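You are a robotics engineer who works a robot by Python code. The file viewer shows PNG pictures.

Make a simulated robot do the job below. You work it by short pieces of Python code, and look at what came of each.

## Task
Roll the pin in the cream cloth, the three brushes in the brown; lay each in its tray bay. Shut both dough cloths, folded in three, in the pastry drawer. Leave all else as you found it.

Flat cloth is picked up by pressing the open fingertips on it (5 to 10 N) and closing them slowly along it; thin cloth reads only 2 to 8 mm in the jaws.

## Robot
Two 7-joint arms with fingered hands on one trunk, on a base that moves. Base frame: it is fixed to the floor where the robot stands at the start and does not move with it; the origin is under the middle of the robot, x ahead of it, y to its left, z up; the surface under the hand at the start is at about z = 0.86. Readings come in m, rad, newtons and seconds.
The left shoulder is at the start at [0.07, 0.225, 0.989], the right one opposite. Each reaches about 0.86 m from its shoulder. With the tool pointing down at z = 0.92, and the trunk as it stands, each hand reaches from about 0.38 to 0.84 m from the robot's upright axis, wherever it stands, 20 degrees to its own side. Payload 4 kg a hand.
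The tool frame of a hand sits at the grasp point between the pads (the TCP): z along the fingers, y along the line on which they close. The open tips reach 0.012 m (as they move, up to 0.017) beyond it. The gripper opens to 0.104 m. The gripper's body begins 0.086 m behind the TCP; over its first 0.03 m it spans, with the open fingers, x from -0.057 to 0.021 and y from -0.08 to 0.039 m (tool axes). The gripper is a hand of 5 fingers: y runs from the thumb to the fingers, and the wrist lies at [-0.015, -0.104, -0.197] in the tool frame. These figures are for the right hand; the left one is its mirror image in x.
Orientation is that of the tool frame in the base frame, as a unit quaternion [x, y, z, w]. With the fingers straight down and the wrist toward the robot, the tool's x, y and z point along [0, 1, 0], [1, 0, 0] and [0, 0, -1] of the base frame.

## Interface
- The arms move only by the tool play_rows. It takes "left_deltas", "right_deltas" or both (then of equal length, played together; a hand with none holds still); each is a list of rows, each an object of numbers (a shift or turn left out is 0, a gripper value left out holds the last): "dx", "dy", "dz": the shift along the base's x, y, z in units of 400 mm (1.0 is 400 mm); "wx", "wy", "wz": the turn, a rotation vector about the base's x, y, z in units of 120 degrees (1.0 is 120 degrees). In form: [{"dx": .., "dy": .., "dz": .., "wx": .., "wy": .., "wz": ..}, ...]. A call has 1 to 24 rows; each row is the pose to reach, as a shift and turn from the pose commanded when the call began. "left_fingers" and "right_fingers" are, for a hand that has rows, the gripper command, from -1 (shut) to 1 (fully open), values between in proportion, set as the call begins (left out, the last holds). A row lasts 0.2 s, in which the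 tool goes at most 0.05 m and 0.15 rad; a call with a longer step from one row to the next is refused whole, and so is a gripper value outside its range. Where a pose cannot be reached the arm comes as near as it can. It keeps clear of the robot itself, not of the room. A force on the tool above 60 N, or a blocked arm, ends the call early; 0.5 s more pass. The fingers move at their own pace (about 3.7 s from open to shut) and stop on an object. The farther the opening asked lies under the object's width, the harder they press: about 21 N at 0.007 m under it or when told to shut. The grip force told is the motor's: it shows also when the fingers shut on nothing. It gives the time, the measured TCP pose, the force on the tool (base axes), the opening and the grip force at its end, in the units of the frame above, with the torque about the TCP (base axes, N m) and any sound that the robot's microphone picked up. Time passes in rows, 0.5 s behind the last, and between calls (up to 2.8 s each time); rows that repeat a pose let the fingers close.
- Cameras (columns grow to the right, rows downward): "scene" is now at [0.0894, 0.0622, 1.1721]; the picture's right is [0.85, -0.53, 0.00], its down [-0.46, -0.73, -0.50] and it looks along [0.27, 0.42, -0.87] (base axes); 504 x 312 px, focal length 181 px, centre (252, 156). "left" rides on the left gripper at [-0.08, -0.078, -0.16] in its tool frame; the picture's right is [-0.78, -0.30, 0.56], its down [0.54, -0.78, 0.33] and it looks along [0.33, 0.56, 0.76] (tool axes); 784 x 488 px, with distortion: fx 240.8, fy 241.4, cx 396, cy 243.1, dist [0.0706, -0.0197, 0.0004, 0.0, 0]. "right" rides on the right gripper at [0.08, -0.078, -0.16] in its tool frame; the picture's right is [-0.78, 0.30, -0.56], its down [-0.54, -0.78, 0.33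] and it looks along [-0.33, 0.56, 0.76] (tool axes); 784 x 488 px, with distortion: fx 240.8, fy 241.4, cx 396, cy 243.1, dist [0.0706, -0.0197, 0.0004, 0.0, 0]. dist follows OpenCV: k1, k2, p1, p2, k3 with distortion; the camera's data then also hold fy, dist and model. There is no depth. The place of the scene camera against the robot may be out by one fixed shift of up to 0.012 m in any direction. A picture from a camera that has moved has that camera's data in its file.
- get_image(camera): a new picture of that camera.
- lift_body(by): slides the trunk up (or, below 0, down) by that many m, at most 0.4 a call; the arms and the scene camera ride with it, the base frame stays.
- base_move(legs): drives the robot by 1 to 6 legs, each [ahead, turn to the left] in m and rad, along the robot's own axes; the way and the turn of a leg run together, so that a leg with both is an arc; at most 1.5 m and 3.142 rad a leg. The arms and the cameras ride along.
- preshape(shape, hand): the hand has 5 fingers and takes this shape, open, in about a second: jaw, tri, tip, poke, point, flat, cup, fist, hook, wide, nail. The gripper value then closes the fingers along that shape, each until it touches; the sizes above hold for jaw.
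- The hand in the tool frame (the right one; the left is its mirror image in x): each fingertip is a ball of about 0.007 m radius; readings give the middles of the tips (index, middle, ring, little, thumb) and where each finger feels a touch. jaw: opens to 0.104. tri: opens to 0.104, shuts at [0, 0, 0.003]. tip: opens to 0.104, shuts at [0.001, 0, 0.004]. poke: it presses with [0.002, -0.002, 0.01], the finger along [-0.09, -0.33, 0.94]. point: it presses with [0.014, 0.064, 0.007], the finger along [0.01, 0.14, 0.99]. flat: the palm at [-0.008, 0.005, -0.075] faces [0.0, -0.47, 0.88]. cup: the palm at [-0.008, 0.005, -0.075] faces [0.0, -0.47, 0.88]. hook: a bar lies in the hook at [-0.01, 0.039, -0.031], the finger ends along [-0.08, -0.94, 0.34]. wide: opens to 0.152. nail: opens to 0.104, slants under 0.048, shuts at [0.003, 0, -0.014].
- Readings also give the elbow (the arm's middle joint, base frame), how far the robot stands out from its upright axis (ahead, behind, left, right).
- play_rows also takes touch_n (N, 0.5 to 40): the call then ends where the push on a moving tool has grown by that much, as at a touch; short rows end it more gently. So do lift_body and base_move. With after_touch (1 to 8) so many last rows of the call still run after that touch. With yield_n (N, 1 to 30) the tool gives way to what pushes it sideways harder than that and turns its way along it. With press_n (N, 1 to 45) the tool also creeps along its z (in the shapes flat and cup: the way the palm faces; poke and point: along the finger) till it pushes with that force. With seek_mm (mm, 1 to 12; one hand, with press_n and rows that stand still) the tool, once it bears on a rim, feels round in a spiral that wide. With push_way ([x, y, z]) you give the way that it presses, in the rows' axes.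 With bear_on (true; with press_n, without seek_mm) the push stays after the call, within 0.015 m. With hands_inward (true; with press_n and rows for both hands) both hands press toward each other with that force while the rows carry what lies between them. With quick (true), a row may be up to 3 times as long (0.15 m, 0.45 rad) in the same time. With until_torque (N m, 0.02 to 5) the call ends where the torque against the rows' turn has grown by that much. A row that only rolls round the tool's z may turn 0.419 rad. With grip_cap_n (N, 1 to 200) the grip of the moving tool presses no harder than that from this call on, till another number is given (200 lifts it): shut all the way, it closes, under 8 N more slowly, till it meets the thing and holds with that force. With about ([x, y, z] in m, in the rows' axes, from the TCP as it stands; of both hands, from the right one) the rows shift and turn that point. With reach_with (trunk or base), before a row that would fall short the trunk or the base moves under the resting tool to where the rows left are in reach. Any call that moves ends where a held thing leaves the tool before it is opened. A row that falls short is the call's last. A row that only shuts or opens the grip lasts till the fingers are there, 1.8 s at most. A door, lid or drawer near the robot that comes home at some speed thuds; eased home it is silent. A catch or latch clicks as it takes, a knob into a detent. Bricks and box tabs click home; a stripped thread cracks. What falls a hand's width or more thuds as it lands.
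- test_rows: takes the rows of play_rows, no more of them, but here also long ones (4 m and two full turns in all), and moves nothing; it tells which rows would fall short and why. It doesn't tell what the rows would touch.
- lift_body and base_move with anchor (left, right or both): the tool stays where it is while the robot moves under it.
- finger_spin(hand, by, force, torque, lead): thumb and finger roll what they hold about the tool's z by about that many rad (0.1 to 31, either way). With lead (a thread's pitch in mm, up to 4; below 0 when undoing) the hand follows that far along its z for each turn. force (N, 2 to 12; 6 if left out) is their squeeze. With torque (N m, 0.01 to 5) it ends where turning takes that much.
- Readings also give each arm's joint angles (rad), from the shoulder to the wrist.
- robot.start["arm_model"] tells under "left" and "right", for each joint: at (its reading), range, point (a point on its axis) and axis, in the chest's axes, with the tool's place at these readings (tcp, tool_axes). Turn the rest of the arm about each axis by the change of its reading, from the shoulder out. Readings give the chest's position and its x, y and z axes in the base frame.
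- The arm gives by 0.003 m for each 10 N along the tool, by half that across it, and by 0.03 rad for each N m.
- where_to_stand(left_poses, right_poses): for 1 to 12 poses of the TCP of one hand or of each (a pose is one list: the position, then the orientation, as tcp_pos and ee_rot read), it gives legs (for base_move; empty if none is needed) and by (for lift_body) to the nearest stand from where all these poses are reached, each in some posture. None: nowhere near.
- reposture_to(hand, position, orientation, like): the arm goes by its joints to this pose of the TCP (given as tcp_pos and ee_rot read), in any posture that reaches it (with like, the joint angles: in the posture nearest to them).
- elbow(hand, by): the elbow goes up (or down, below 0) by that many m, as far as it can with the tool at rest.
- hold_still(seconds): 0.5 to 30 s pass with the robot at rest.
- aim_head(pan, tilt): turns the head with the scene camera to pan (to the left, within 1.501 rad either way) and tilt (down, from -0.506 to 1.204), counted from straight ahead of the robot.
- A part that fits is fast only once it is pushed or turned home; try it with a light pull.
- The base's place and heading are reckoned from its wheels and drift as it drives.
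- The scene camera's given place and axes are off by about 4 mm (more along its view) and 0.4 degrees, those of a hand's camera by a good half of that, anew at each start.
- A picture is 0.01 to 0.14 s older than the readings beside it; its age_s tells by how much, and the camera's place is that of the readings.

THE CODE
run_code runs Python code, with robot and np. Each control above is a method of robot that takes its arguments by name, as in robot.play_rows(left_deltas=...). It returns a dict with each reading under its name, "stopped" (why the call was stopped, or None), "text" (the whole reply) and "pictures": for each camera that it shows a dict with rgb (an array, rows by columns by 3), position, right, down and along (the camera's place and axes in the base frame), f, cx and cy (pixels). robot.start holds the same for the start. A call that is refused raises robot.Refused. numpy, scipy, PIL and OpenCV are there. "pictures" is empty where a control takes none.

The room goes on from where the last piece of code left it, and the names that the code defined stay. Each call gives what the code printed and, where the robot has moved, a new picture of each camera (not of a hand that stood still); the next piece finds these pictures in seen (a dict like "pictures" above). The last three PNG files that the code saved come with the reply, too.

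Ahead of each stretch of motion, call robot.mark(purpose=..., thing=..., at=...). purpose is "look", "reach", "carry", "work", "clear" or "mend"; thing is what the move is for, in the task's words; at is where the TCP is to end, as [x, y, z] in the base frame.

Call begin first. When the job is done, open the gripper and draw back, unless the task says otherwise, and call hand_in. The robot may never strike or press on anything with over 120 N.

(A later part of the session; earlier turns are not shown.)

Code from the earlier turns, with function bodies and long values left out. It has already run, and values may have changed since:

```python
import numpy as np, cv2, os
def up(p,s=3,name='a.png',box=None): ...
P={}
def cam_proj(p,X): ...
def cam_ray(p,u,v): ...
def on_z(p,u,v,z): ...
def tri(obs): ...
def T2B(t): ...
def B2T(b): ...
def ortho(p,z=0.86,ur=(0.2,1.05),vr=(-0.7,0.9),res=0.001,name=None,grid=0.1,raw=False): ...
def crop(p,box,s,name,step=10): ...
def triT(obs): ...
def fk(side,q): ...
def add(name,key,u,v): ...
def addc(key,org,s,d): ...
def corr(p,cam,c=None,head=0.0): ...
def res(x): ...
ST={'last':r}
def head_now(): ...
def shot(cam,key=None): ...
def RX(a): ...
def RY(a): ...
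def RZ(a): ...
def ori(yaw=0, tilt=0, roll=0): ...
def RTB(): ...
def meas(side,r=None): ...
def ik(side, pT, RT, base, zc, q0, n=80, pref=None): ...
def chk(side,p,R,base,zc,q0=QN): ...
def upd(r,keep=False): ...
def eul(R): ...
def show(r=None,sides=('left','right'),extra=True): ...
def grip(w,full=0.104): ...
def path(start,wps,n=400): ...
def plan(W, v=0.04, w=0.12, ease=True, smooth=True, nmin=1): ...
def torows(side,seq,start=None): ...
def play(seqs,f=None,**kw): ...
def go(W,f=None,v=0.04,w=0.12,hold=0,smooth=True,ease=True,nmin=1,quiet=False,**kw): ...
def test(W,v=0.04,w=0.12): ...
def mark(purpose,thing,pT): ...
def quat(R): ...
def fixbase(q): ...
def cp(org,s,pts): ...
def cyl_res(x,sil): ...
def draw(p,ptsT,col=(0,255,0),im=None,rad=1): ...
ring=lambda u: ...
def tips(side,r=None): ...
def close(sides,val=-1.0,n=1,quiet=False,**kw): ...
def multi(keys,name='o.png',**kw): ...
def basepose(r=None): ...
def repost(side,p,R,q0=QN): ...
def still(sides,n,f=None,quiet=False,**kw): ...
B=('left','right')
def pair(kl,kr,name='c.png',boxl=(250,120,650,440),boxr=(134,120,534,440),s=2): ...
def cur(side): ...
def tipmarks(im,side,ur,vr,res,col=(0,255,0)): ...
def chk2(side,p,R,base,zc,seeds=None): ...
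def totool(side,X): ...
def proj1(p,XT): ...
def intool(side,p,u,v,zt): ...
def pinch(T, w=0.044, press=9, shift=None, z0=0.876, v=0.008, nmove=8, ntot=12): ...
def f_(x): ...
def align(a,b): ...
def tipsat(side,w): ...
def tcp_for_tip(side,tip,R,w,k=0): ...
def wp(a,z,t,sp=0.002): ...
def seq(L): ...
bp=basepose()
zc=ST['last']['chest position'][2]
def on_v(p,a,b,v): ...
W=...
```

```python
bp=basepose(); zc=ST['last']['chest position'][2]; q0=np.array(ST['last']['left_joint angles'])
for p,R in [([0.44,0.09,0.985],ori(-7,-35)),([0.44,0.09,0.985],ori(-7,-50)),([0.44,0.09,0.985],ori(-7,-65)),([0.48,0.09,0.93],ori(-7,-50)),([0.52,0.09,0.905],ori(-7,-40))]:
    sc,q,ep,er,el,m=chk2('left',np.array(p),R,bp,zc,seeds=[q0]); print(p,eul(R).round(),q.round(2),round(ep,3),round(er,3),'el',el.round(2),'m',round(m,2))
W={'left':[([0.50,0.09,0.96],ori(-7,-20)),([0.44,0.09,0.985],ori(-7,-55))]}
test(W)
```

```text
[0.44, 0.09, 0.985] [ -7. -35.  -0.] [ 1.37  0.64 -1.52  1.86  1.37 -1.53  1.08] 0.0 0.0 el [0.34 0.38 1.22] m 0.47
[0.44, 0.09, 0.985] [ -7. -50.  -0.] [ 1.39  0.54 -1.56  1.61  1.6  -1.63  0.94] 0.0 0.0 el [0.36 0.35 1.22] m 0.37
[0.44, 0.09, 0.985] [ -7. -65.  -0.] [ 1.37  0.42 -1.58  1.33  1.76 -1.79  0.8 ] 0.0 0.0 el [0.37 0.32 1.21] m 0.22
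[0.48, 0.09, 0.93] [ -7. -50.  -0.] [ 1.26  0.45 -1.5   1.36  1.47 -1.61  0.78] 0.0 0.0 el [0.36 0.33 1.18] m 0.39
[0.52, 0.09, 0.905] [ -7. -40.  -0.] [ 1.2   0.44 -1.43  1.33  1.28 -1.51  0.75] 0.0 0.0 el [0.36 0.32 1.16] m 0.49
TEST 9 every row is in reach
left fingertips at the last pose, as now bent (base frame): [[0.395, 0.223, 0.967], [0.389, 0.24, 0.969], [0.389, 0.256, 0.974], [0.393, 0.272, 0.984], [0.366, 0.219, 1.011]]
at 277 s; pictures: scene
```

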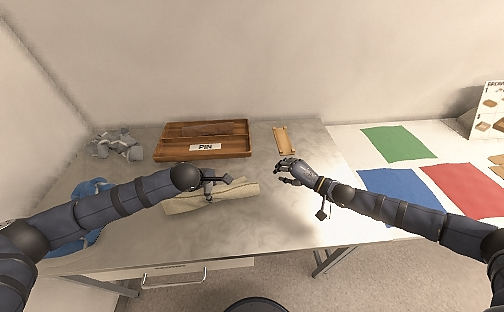

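```python
Rg=ori(-7,-5)
W={'left':[([0.51,0.09,0.955],RY(15)@Rg),([0.44,0.09,0.985],RY(50)@Rg)]}
r=go(W,v=0.025,w=0.09,hold=1)
shot('right','r'); shot('scene','s'); crop(P['r'],(40,0,400,280),4,'a.png',20); crop(P['s'],(130,140,280,250),9,'b.png',10)
```

```text
t 279.6 stopped None base [ 0.003 -0.027] 0.01 zc 1.2679
  left [0.4397 0.0899 0.9856] ytr [-12.  -54.6  -9.2] F [ 2.6 -2.3 -1.7] w 0.0242 g 20.9 el [0.35 0.35 1.16] q [ 1.17  0.53 -1.24  1.56  1.52 -1.8   0.9 ]
   > left_touch: [-, -, -, [0.0421, 0.0047, -0.0103], [-0.002, -0.0277, 0.0]]
   > left joints allow a turn about the tool's z of: [1.92, -1.571]
at 280 s; pictures: scene, left, a.png, b.png
```

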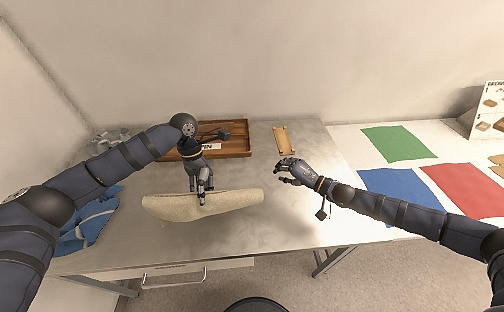

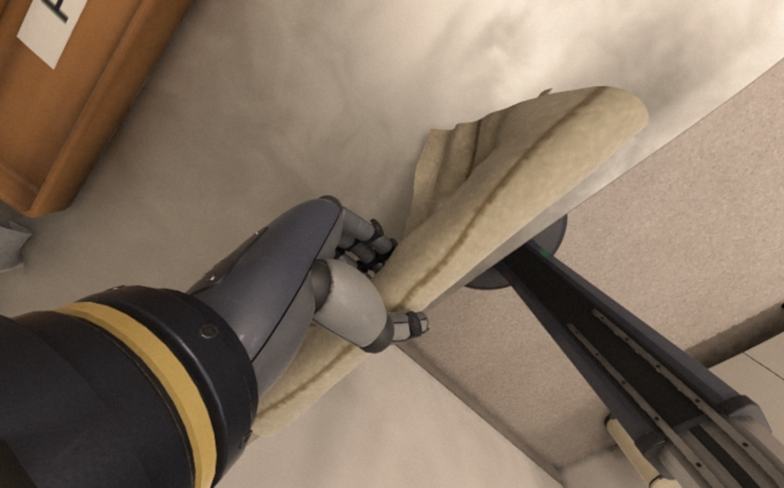

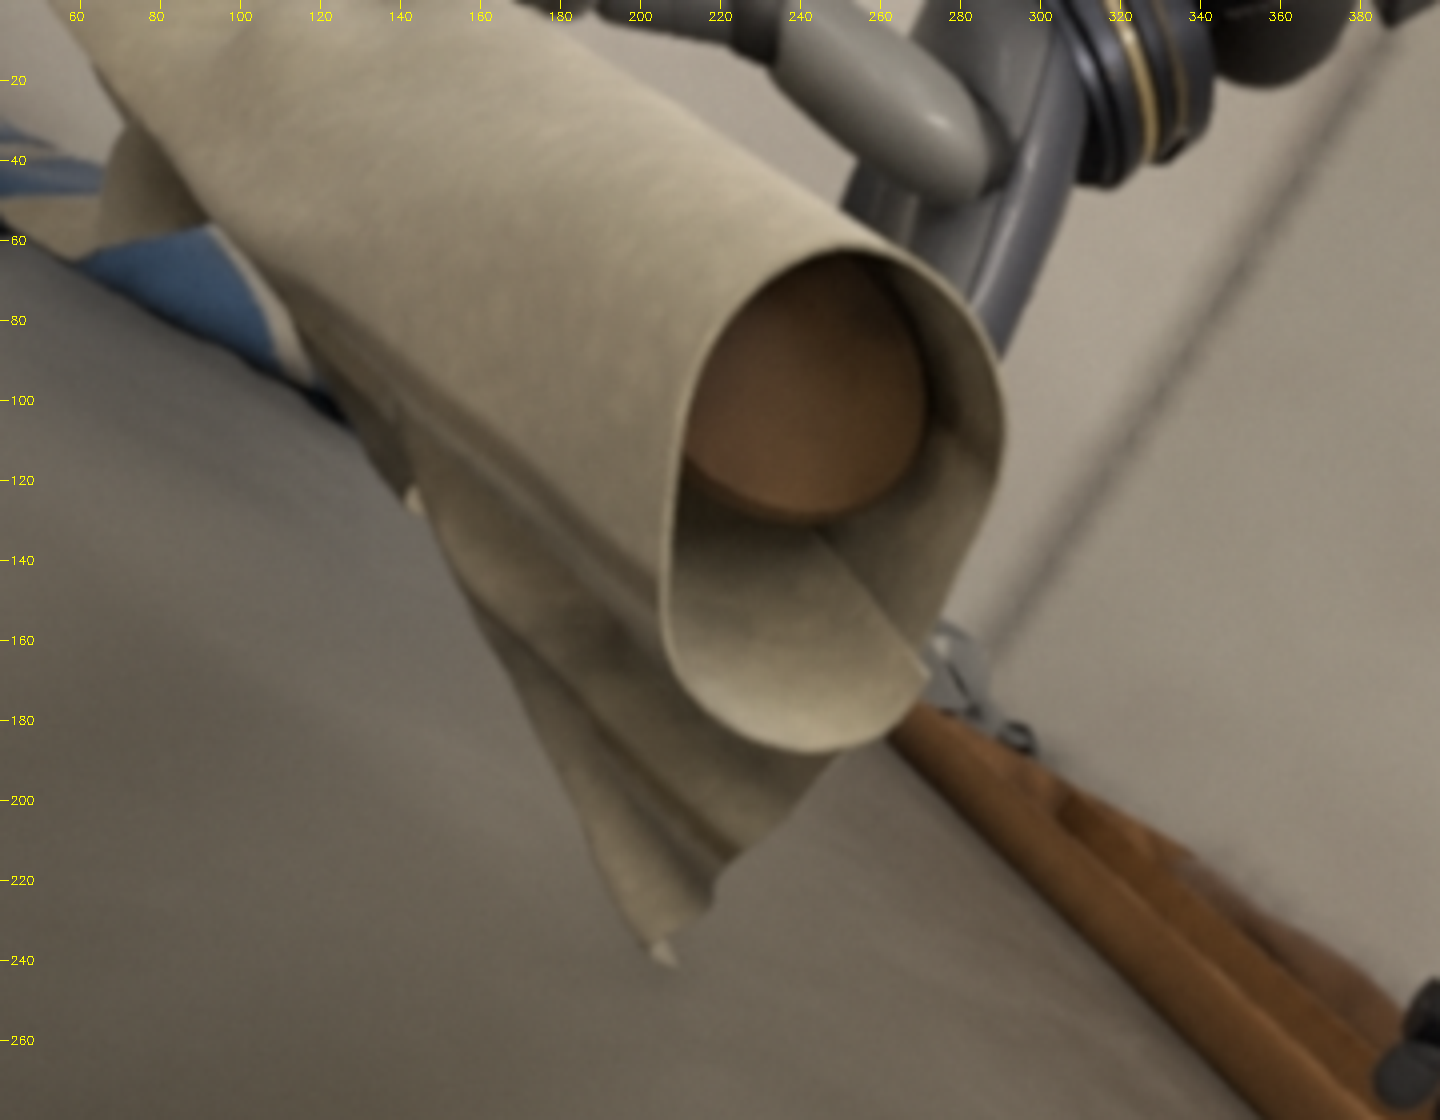

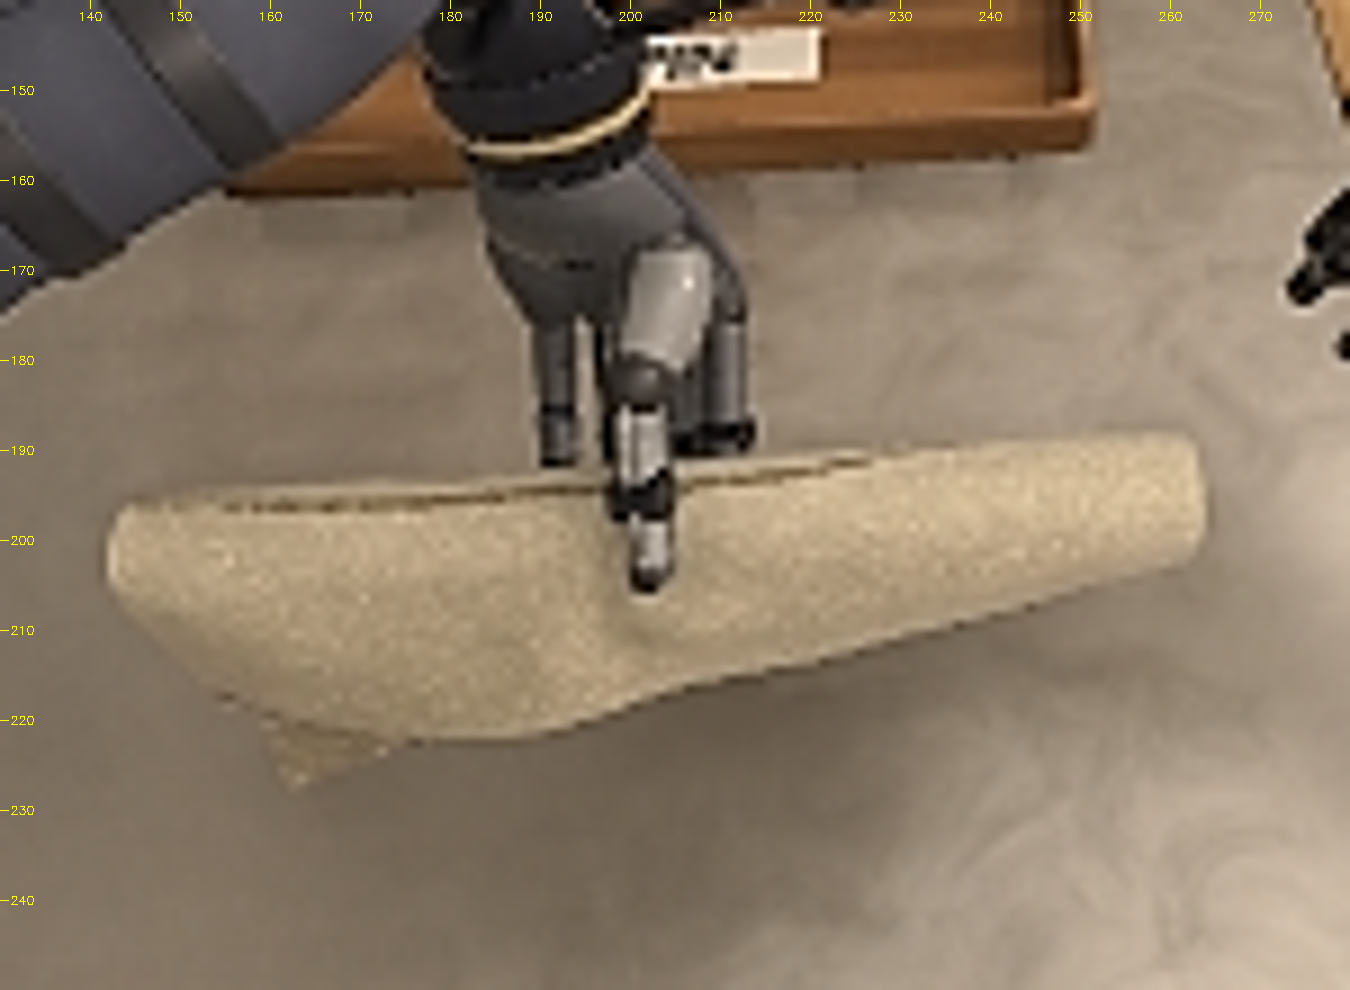

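```python
W={'left':[([0.465,0.09,0.965],RY(50)@Rg),([0.495,0.09,0.935],RY(42)@Rg),([0.525,0.09,0.905],RY(22)@Rg),([0.545,0.09,0.889],RY(6)@Rg),([0.553,0.09,0.878],RY(0)@Rg)]}
r=go(W,v=0.014,w=0.08,hold=1)
shot('right','r'); shot('scene','s'); crop(P['r'],(80,80,440,360),4,'a.png',20); crop(P['s'],(130,140,280,250),9,'b.png',10)
```

```text
t 285.0 stopped None base [ 0.003 -0.027] 0.01 zc 1.2687
  left [0.5527 0.0895 0.8775] ytr [-7.  -4.5 -0.1] F [ 2.6 -1.   0.7] w 0.0211 g 21.0 el [0.31 0.38 1.12] q [ 0.98  0.63 -1.38  1.75  0.58 -1.18  1.08]
   > left_touch: [-, -, [0.0269, 0.0076, -0.0027], [0.0421, 0.005, -0.0103], [-0.0008, -0.0287, -0.0014]]
   > left joints allow a turn about the tool's z of: [2.793, -2.443]
at 285 s; pictures: scene, left, a.png, b.png
```

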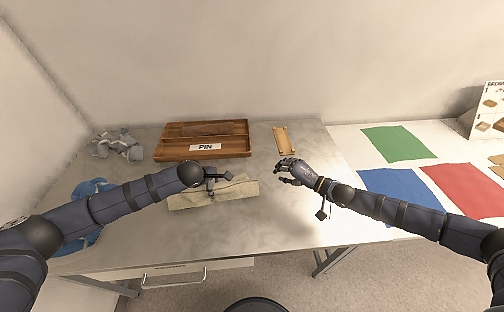

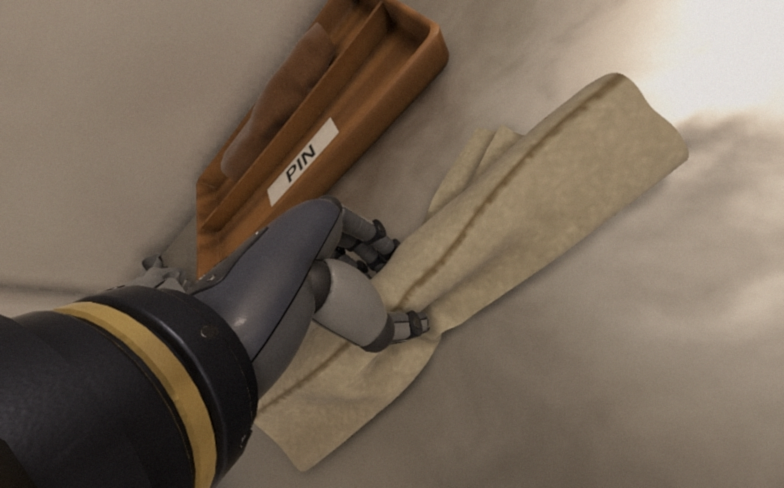

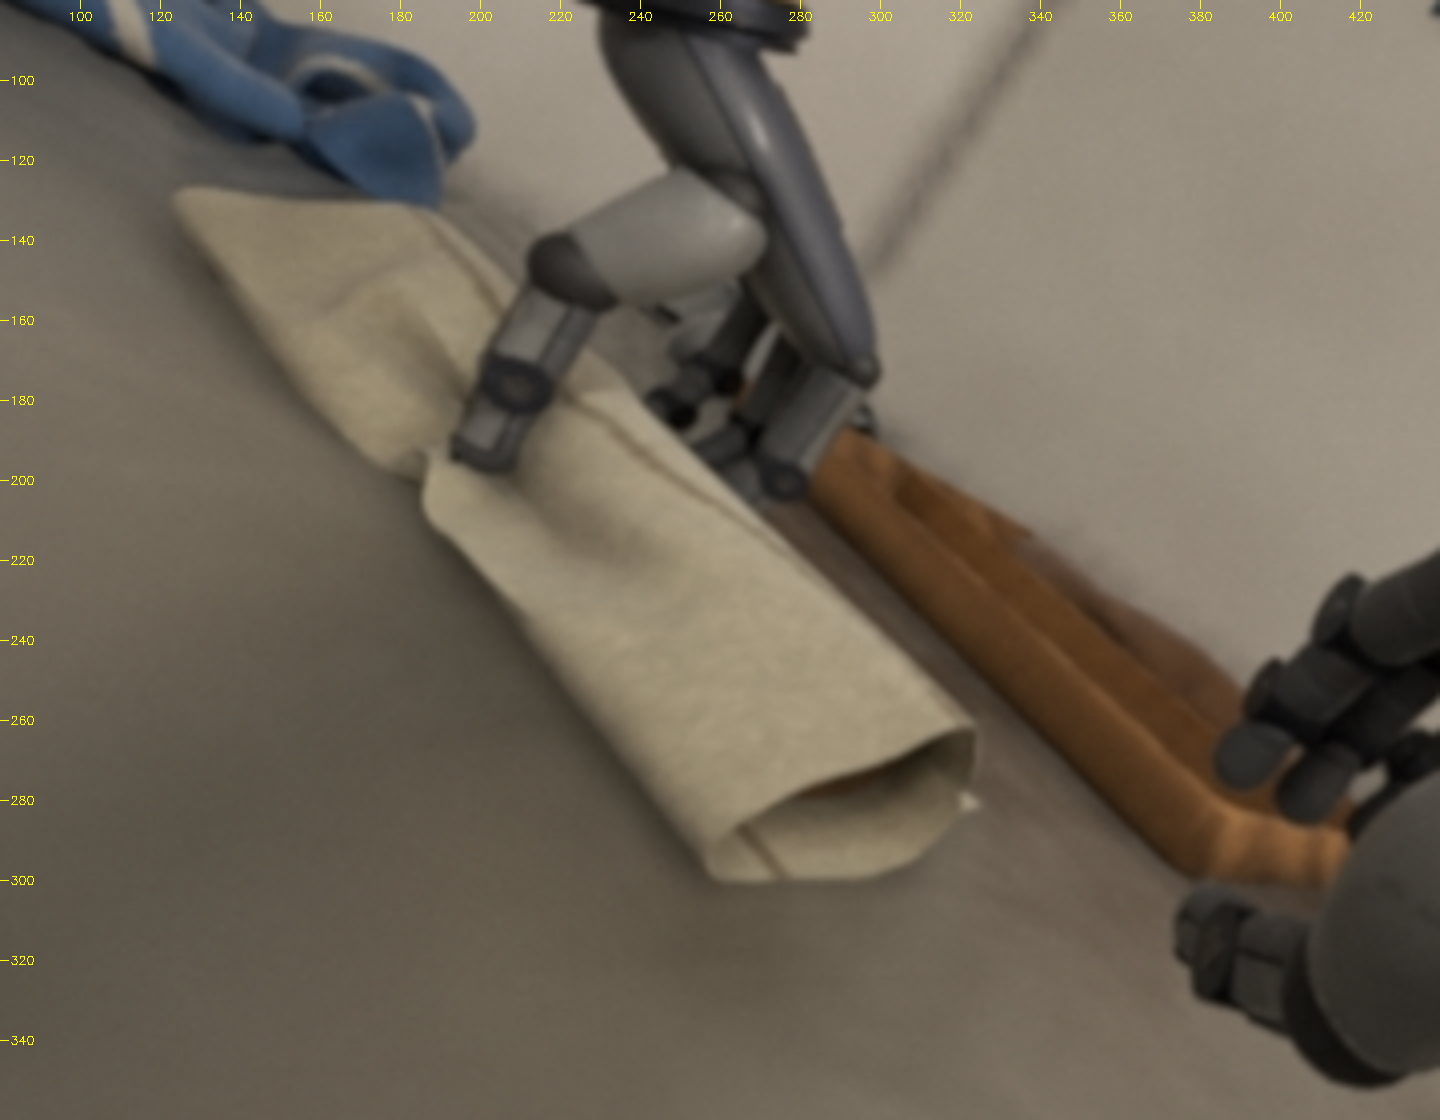

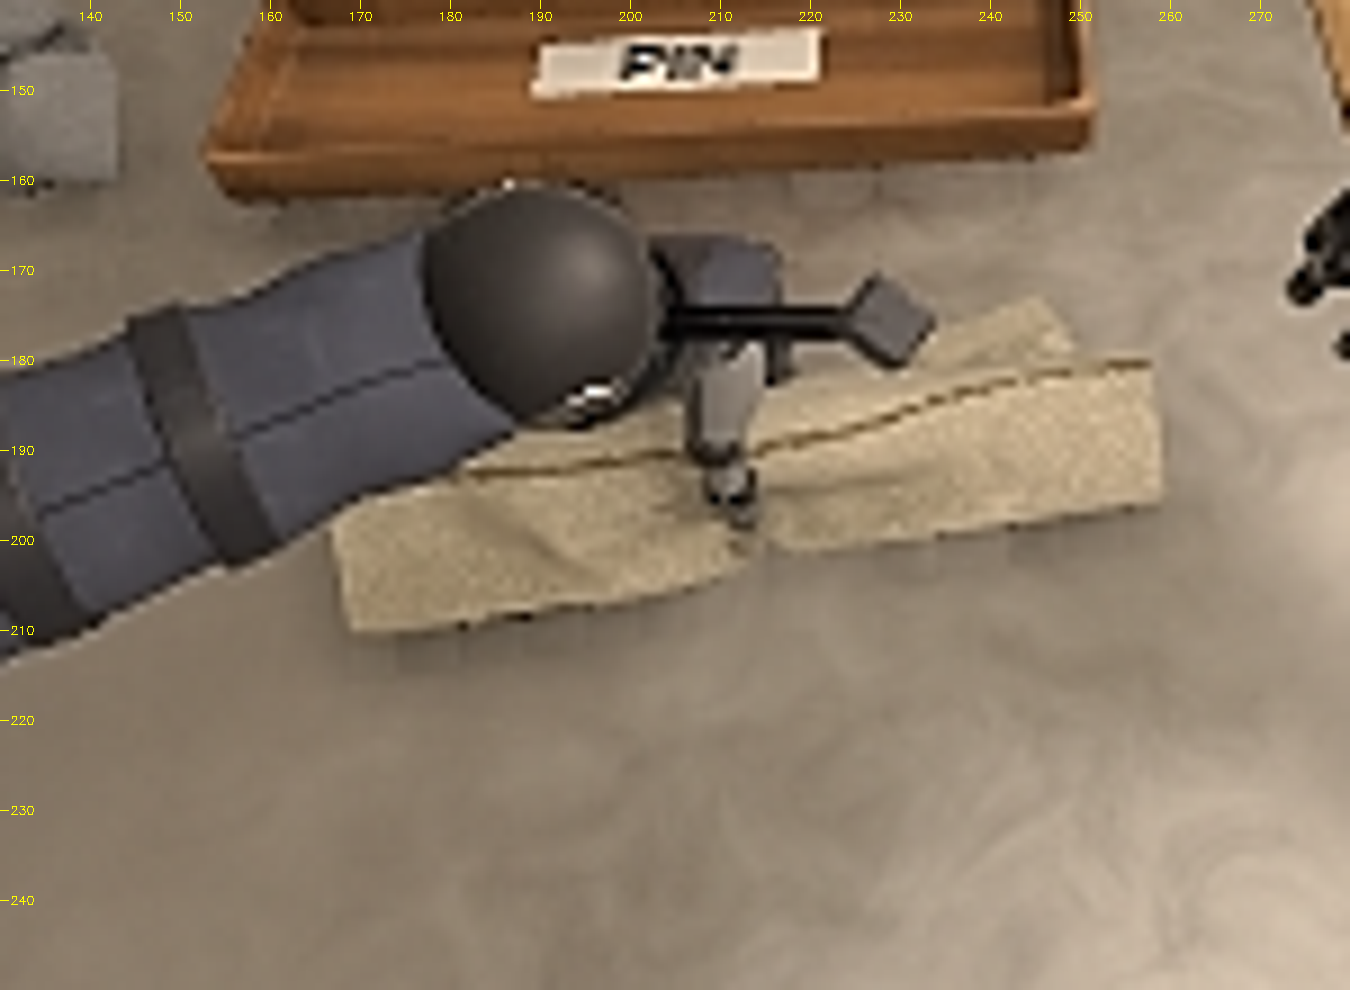

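```python
mark('clear','pin in the cream cloth',[0.60,0.25,0.98])
close(('left',),grip(0.06),quiet=True)
r=go({'left':[([0.553,0.09,0.925],ori(-7,-5)),([0.57,0.15,0.975],ori(-7,-10)),([0.60,0.25,0.985],ori(-5,-15))]},v=0.035)
shot('scene','s'); shot('left','l'); shot('right','r')
multi(['s','l'],z=0.872,ur=(0.42,0.70),vr=(-0.14,0.32),res=0.0004,grid=0.05)
crop(P['r'],(80,80,440,360),4,'a.png',20)
```

```text
t 288.3 stopped None base [ 0.003 -0.027] 0.01 zc 1.2679
  left [0.6002 0.2504 0.9845] ytr [ -5.2 -14.8  -0.2] F [ 0.5 -1.9 -1.5] w 0.0605 g 0.1 el [0.29 0.44 1.19] q [ 1.21  0.86 -1.25  1.54  1.14 -1.28  0.57]
   > left joints allow a turn about the tool's z of: [1.745, -2.269]
at 288 s; pictures: scene, left, o.png, a.png
```

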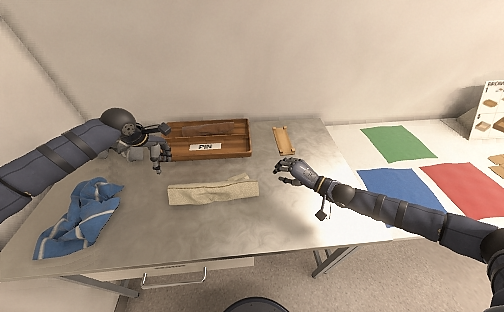

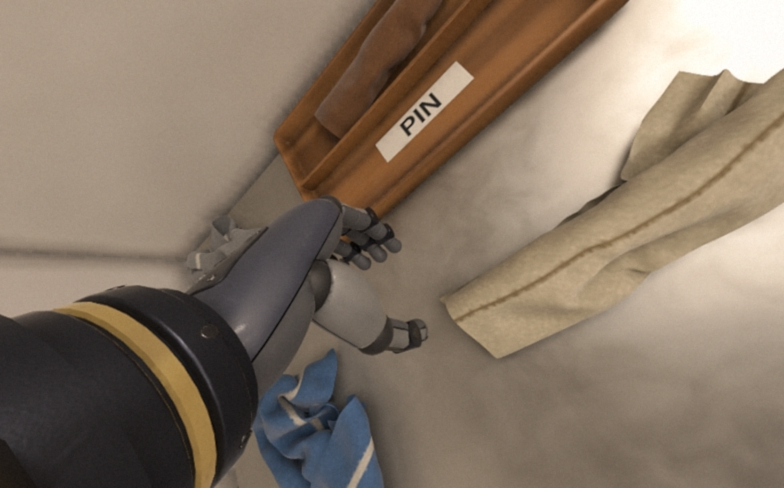

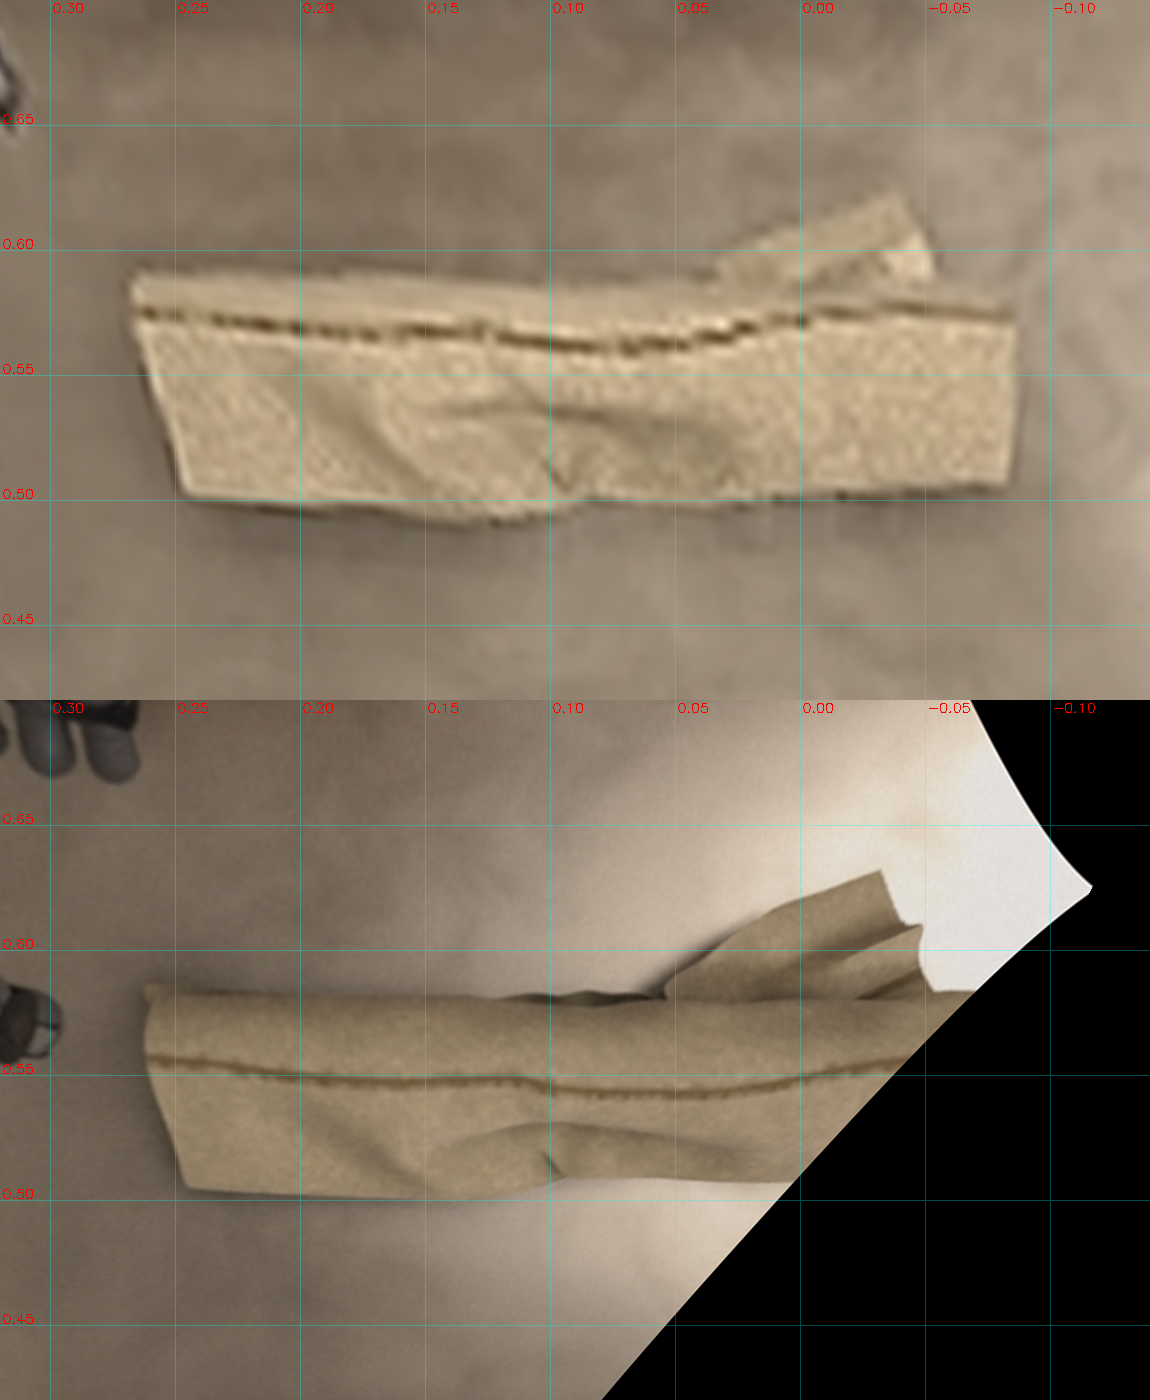

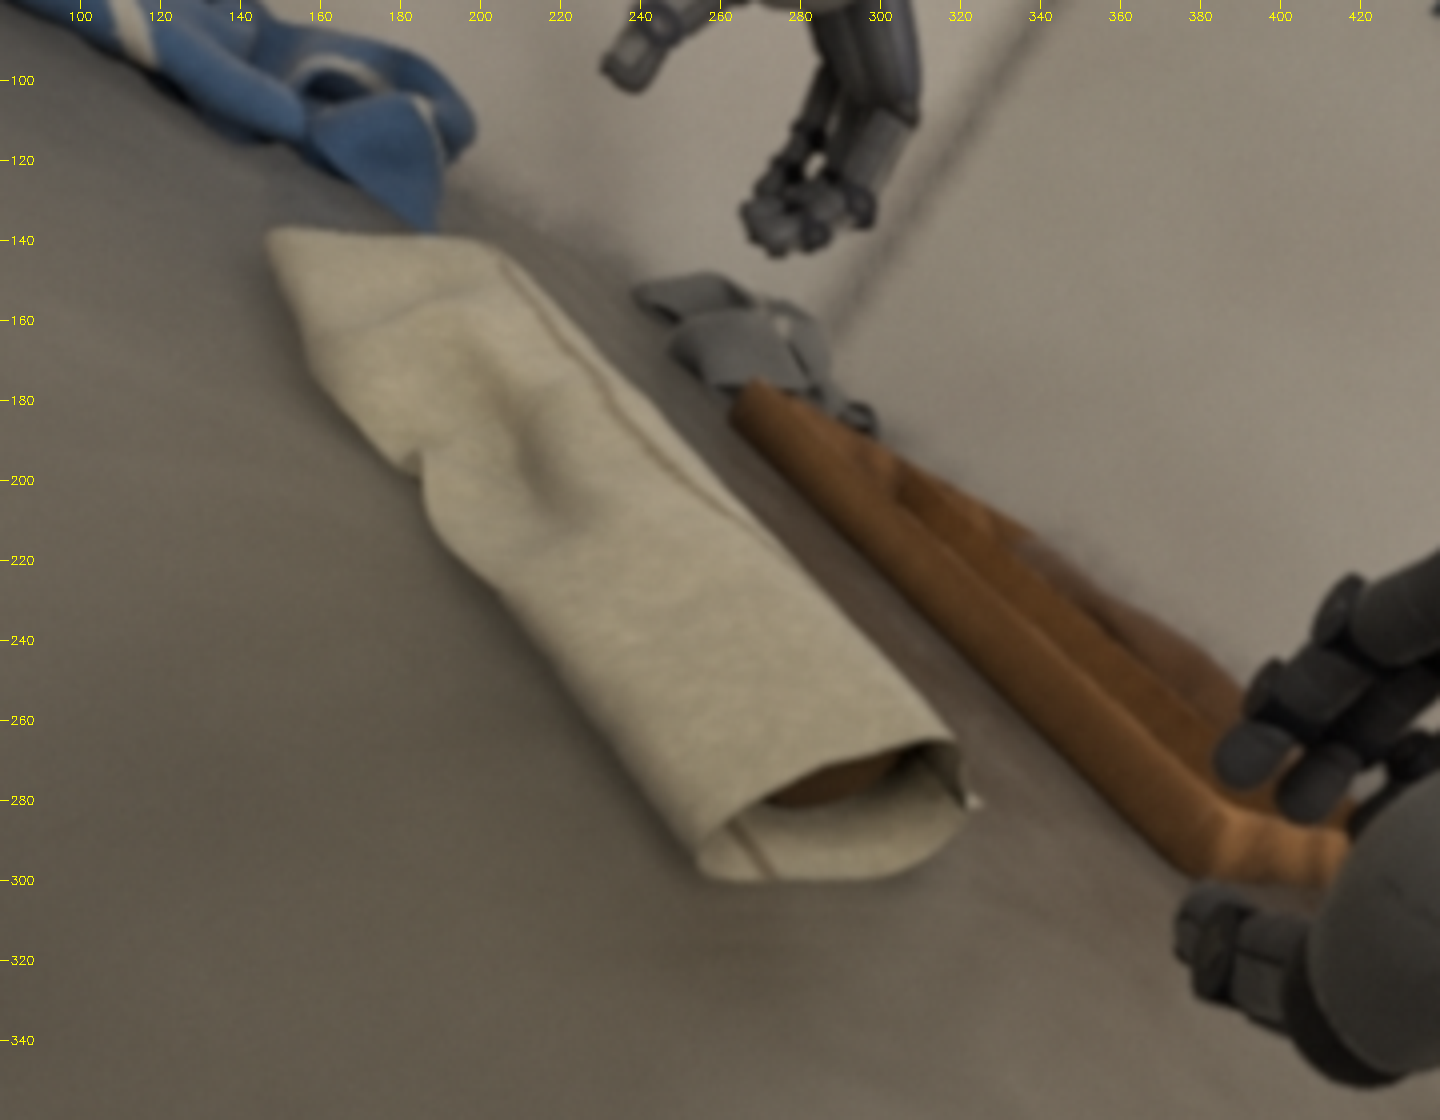

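```python
mark('mend','pin in the cream cloth',[0.498,-0.02,0.842])
upd(robot.preshape(shape='flat',hand='right')); upd(robot.preshape(shape='flat',hand='left'))
Rf=ori(0,31)
W={'left':[([0.51,0.205,0.915],ori(0,22)),([0.498,0.20,0.856],Rf)],'right':[([0.505,-0.06,0.915],ori(12,36)),([0.498,-0.025,0.856],Rf)]}
test(W)
r=go(W,v=0.035,w=0.14)
for s in B: print(tips(s).round(3))
shot('left','l'); shot('right','r'); pair('l','r',boxl=(250,0,784,400),boxr=(0,0,534,400),s=1.7)
```

```text
TEST 9 every row is in reach
left fingertips at the last pose, as now bent (base frame): [[0.475, 0.363, 0.922], [0.478, 0.386, 0.919], [0.462, 0.404, 0.922], [0.433, 0.416, 0.921], [0.443, 0.313, 0.923]]
right fingertips at the last pose, as now bent (base frame): [[0.541, 0.172, 0.926], [0.559, 0.154, 0.927], [0.557, 0.13, 0.927], [0.541, 0.101, 0.926], [0.488, 0.184, 0.925]]
t 293.5 stopped None base [ 0.003 -0.027] 0.01 zc 1.2683
  left [0.4972 0.1998 0.8558] ytr [ 0.3 30.6 -0.3] F [ 0.4  0.3 -1. ] w 0.0 g 0.0 el [0.17 0.46 1.09] q [ 0.47  0.98 -1.34  2.01 -0.6  -1.03  1.76]
  right [ 0.4976 -0.0247  0.8566] ytr [ 0.1 31.1  0.3] F [-0.8 -1.  -0.9] w 0.0 g 0.0 el [ 0.14 -0.31  0.95] q [ 0.17  0.22 -1.    1.8  -0.81 -1.14  1.23]
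   > left joints allow a turn about the tool's z of: [5.411, -2.443]
   > right joints allow a turn about the tool's z of: [0.698, -4.363]
[[0.567 0.189 0.926]
 [0.579 0.21  0.927]
 [0.568 0.233 0.925]
 [0.543 0.255 0.925]
 [0.523 0.16  0.926]]
[[ 0.567 -0.013  0.927]
 [ 0.578 -0.036  0.929]
 [ 0.569 -0.058  0.928]
 [ 0.545 -0.08   0.926]
 [ 0.521  0.015  0.926]]
at 294 s; pictures: scene, right, left, c.png
```

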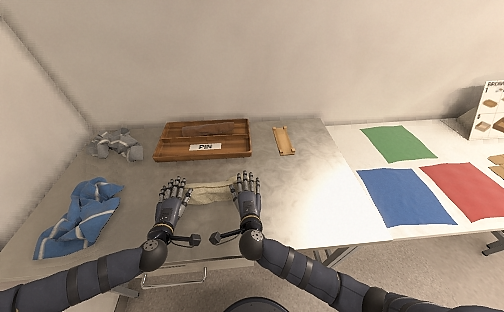

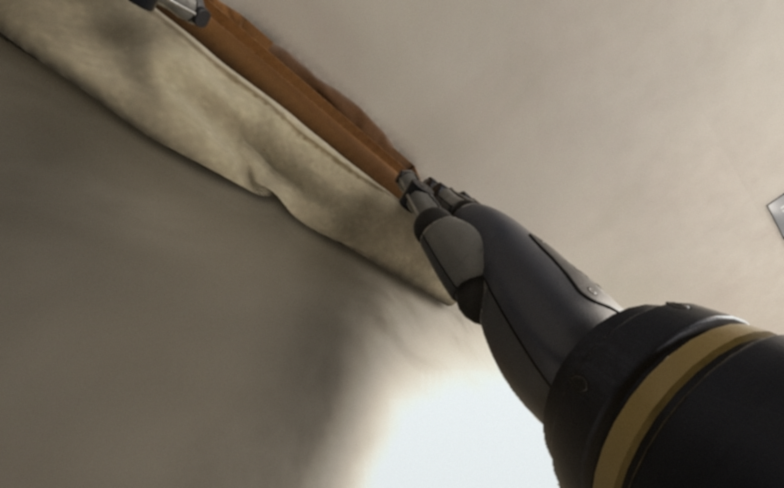

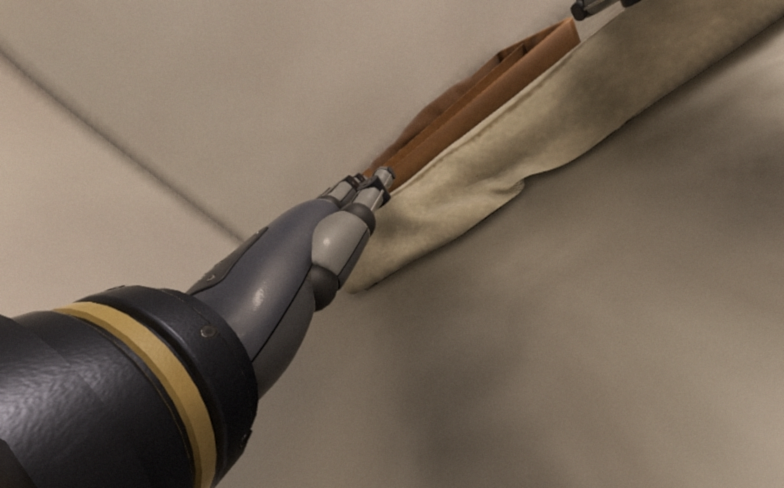

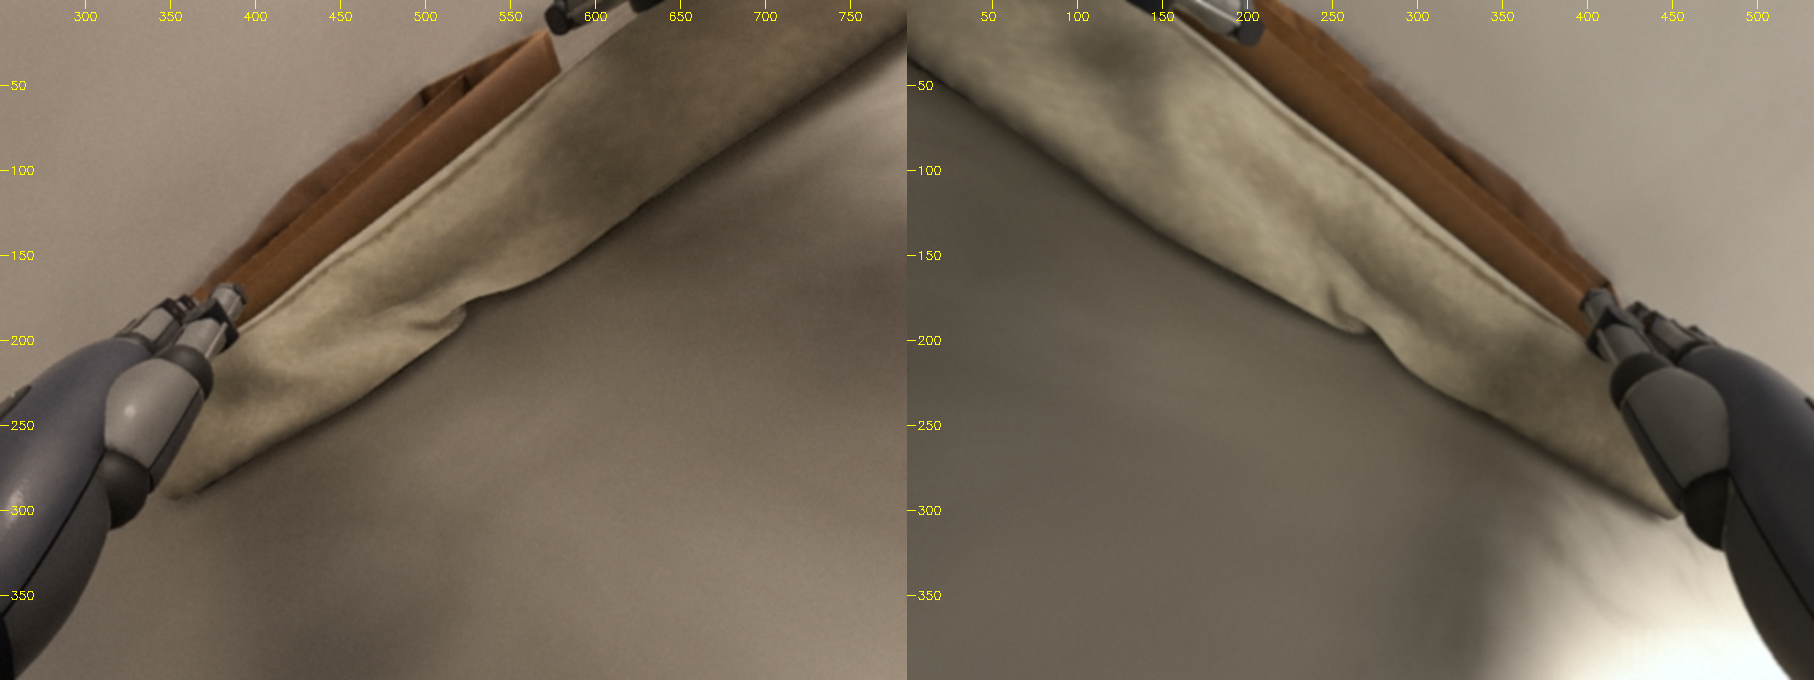

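```python
r=go({s:[(cur(s)[0]+[0,0,-0.009],cur(s)[1])] for s in B},v=0.01,quiet=True)
r=still(B,5,press_n=5)
mark('mend','pin in the cream cloth',cur('right')[0]+[0.16,0,0])
r=go({s:[(cur(s)[0]+[0.16,0,0],cur(s)[1])] for s in B},v=0.01,press_n=5)
shot('left','l'); shot('right','r'); pair('l','r',boxl=(250,0,784,400),boxr=(0,0,534,400),s=1.7)
shot('scene','s'); ortho(P['s'],z=0.872,ur=(0.42,0.74),vr=(-0.14,0.32),res=0.0004,grid=0.05,name='o.png');
```

```text
t 295.7 stopped None base [ 0.003 -0.027] 0.01 zc 1.2691
  left [0.4979 0.2001 0.8368] ytr [ 0.4 30.8 -0.2] F [ 0.2 -1.3  0.3] w 0.0 g 0.1 el [0.17 0.46 1.09] q [ 0.46  0.95 -1.36  1.95 -0.65 -1.01  1.81]
  right [ 0.4984 -0.0246  0.8371] ytr [ 0.2 31.2  0.3] F [-0.6 -1.5  0.7] w 0.0 g 0.1 el [ 0.14 -0.3   0.95] q [ 0.16  0.22 -1.01  1.74 -0.85 -1.09  1.28]
   > left_mean force: [0.8, -0.23, -0.13]
   > right_mean force: [-0.52, -1.31, 0.02]
   > left joints allow a turn about the tool's z of: [5.411, -2.618]
   > right joints allow a turn about the tool's z of: [0.698, -2.094]
t 299.9 stopped None base [ 0.003 -0.027] 0.01 zc 1.2691
  left [0.6576 0.1996 0.8339] ytr [ 0.4 31.3 -0.6] F [ 0.2 -1.2  5.8] w 0.0 g 0.1 el [0.25 0.4  1.07] q [ 0.68  0.69 -1.25  1.44 -0.46 -0.7   1.69]
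  right [ 0.6573 -0.0244  0.8352] ytr [ 0.1 31.8  0.6] F [-3.8 -1.1  3. ] w 0.0959 g 0.1 el [ 0.24 -0.25  0.98] q [ 0.48  0.06 -0.87  1.23 -0.7  -0.82  1.29]
   > left joints allow a turn about the tool's z of: [5.585, -3.316]
   > right joints allow a turn about the tool's z of: [0.524, -1.571]
at 300 s; pictures: scene, right, left, c.png, o.png
```

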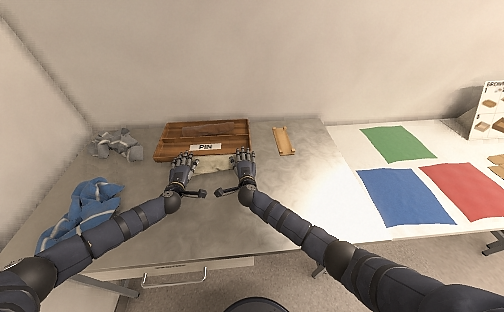

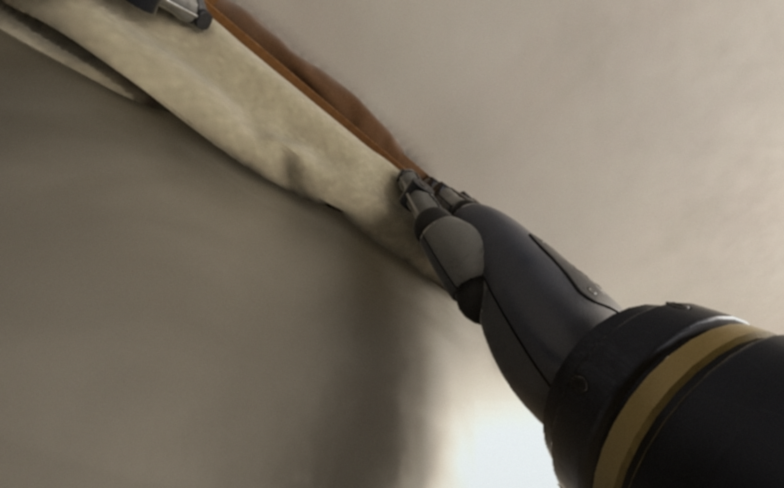

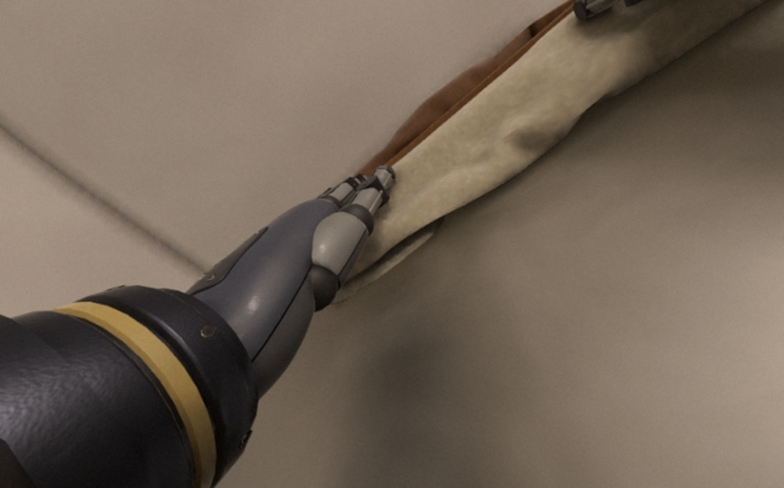

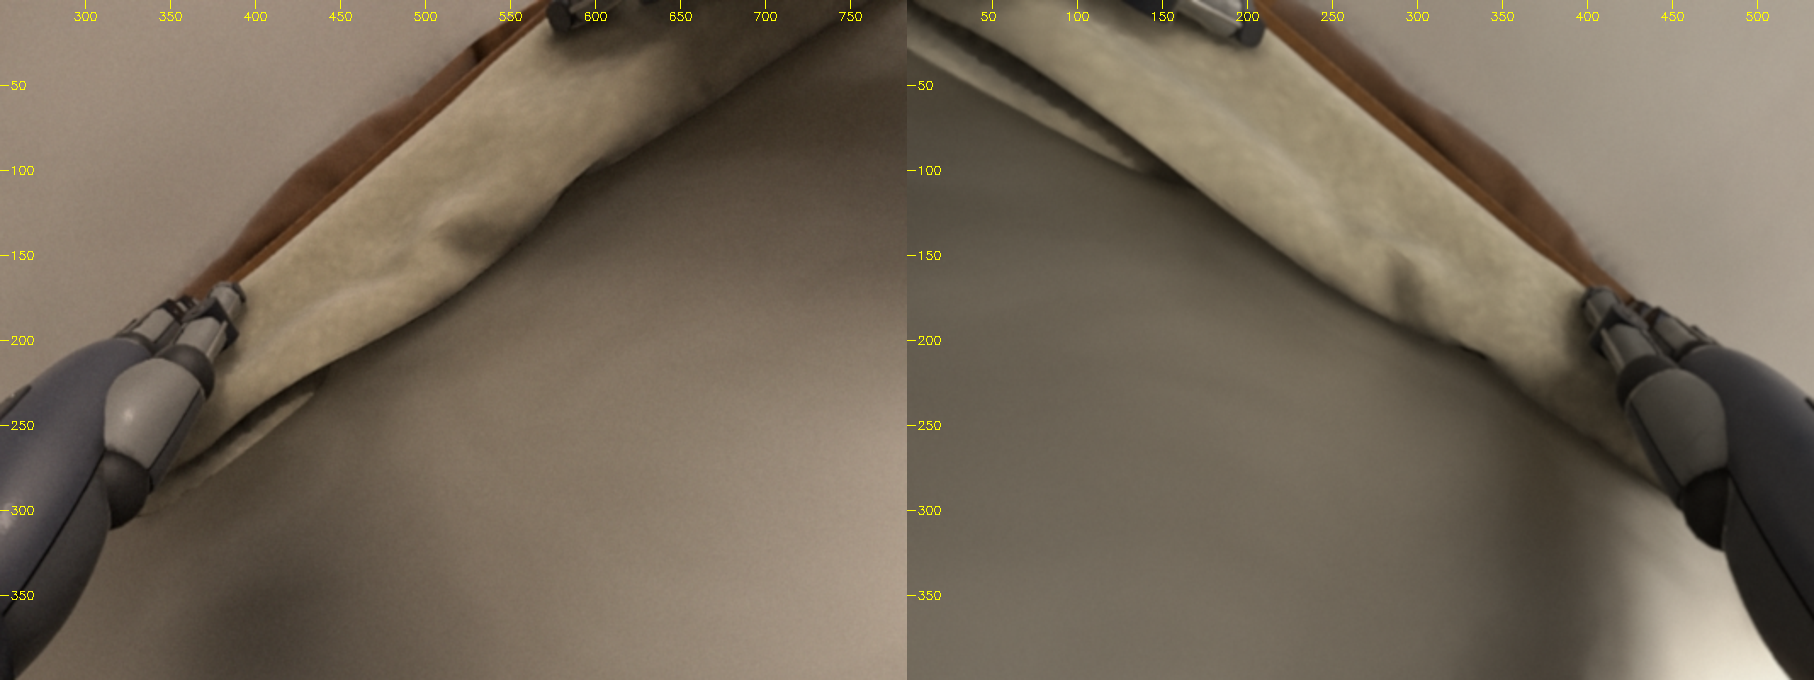

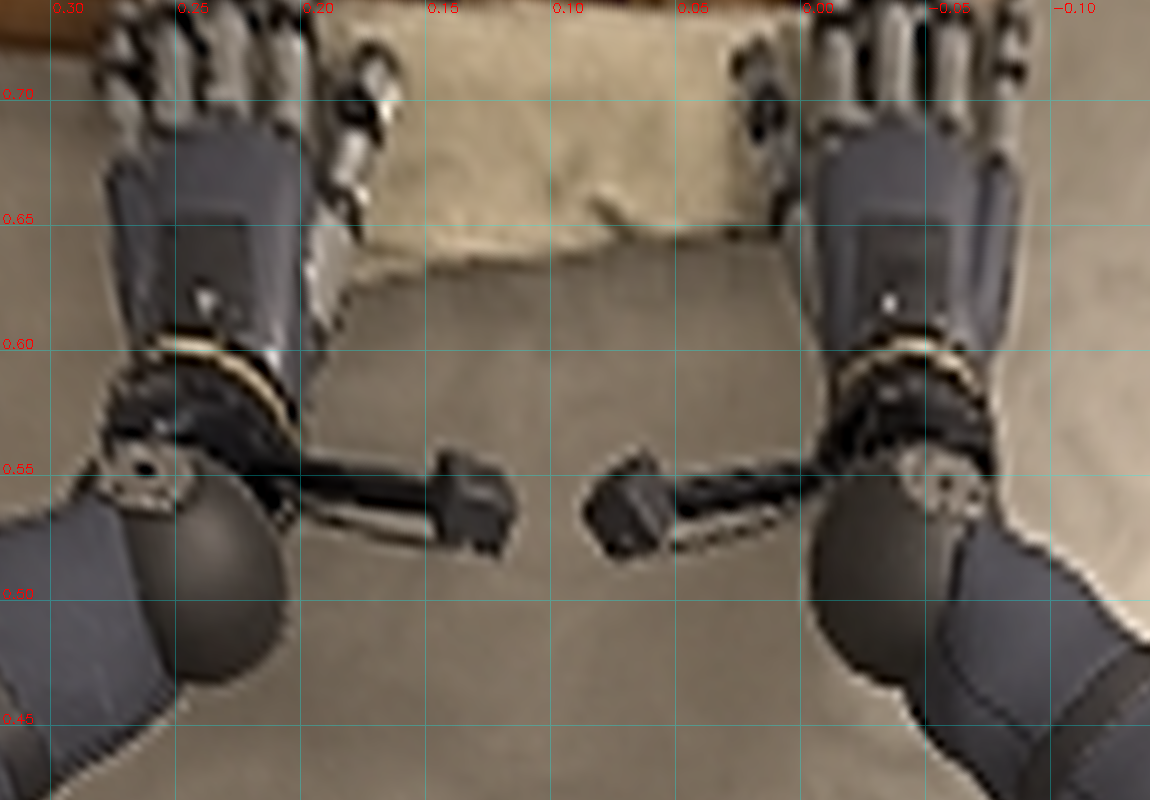

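```python
ortho(P['s'],z=0.89,ur=(0.62,1.02),vr=(-0.14,0.40),res=0.0005,grid=0.05,name='o.png');
for s in B: print(tips(s).round(3))
```

```text
[[0.727 0.189 0.905]
 [0.739 0.21  0.906]
 [0.729 0.232 0.905]
 [0.703 0.255 0.903]
 [0.682 0.161 0.904]]
[[ 0.725 -0.012  0.907]
 [ 0.737 -0.036  0.908]
 [ 0.728 -0.058  0.907]
 [ 0.704 -0.08   0.905]
 [ 0.68   0.016  0.906]]
at 300 s; pictures: o.png
```

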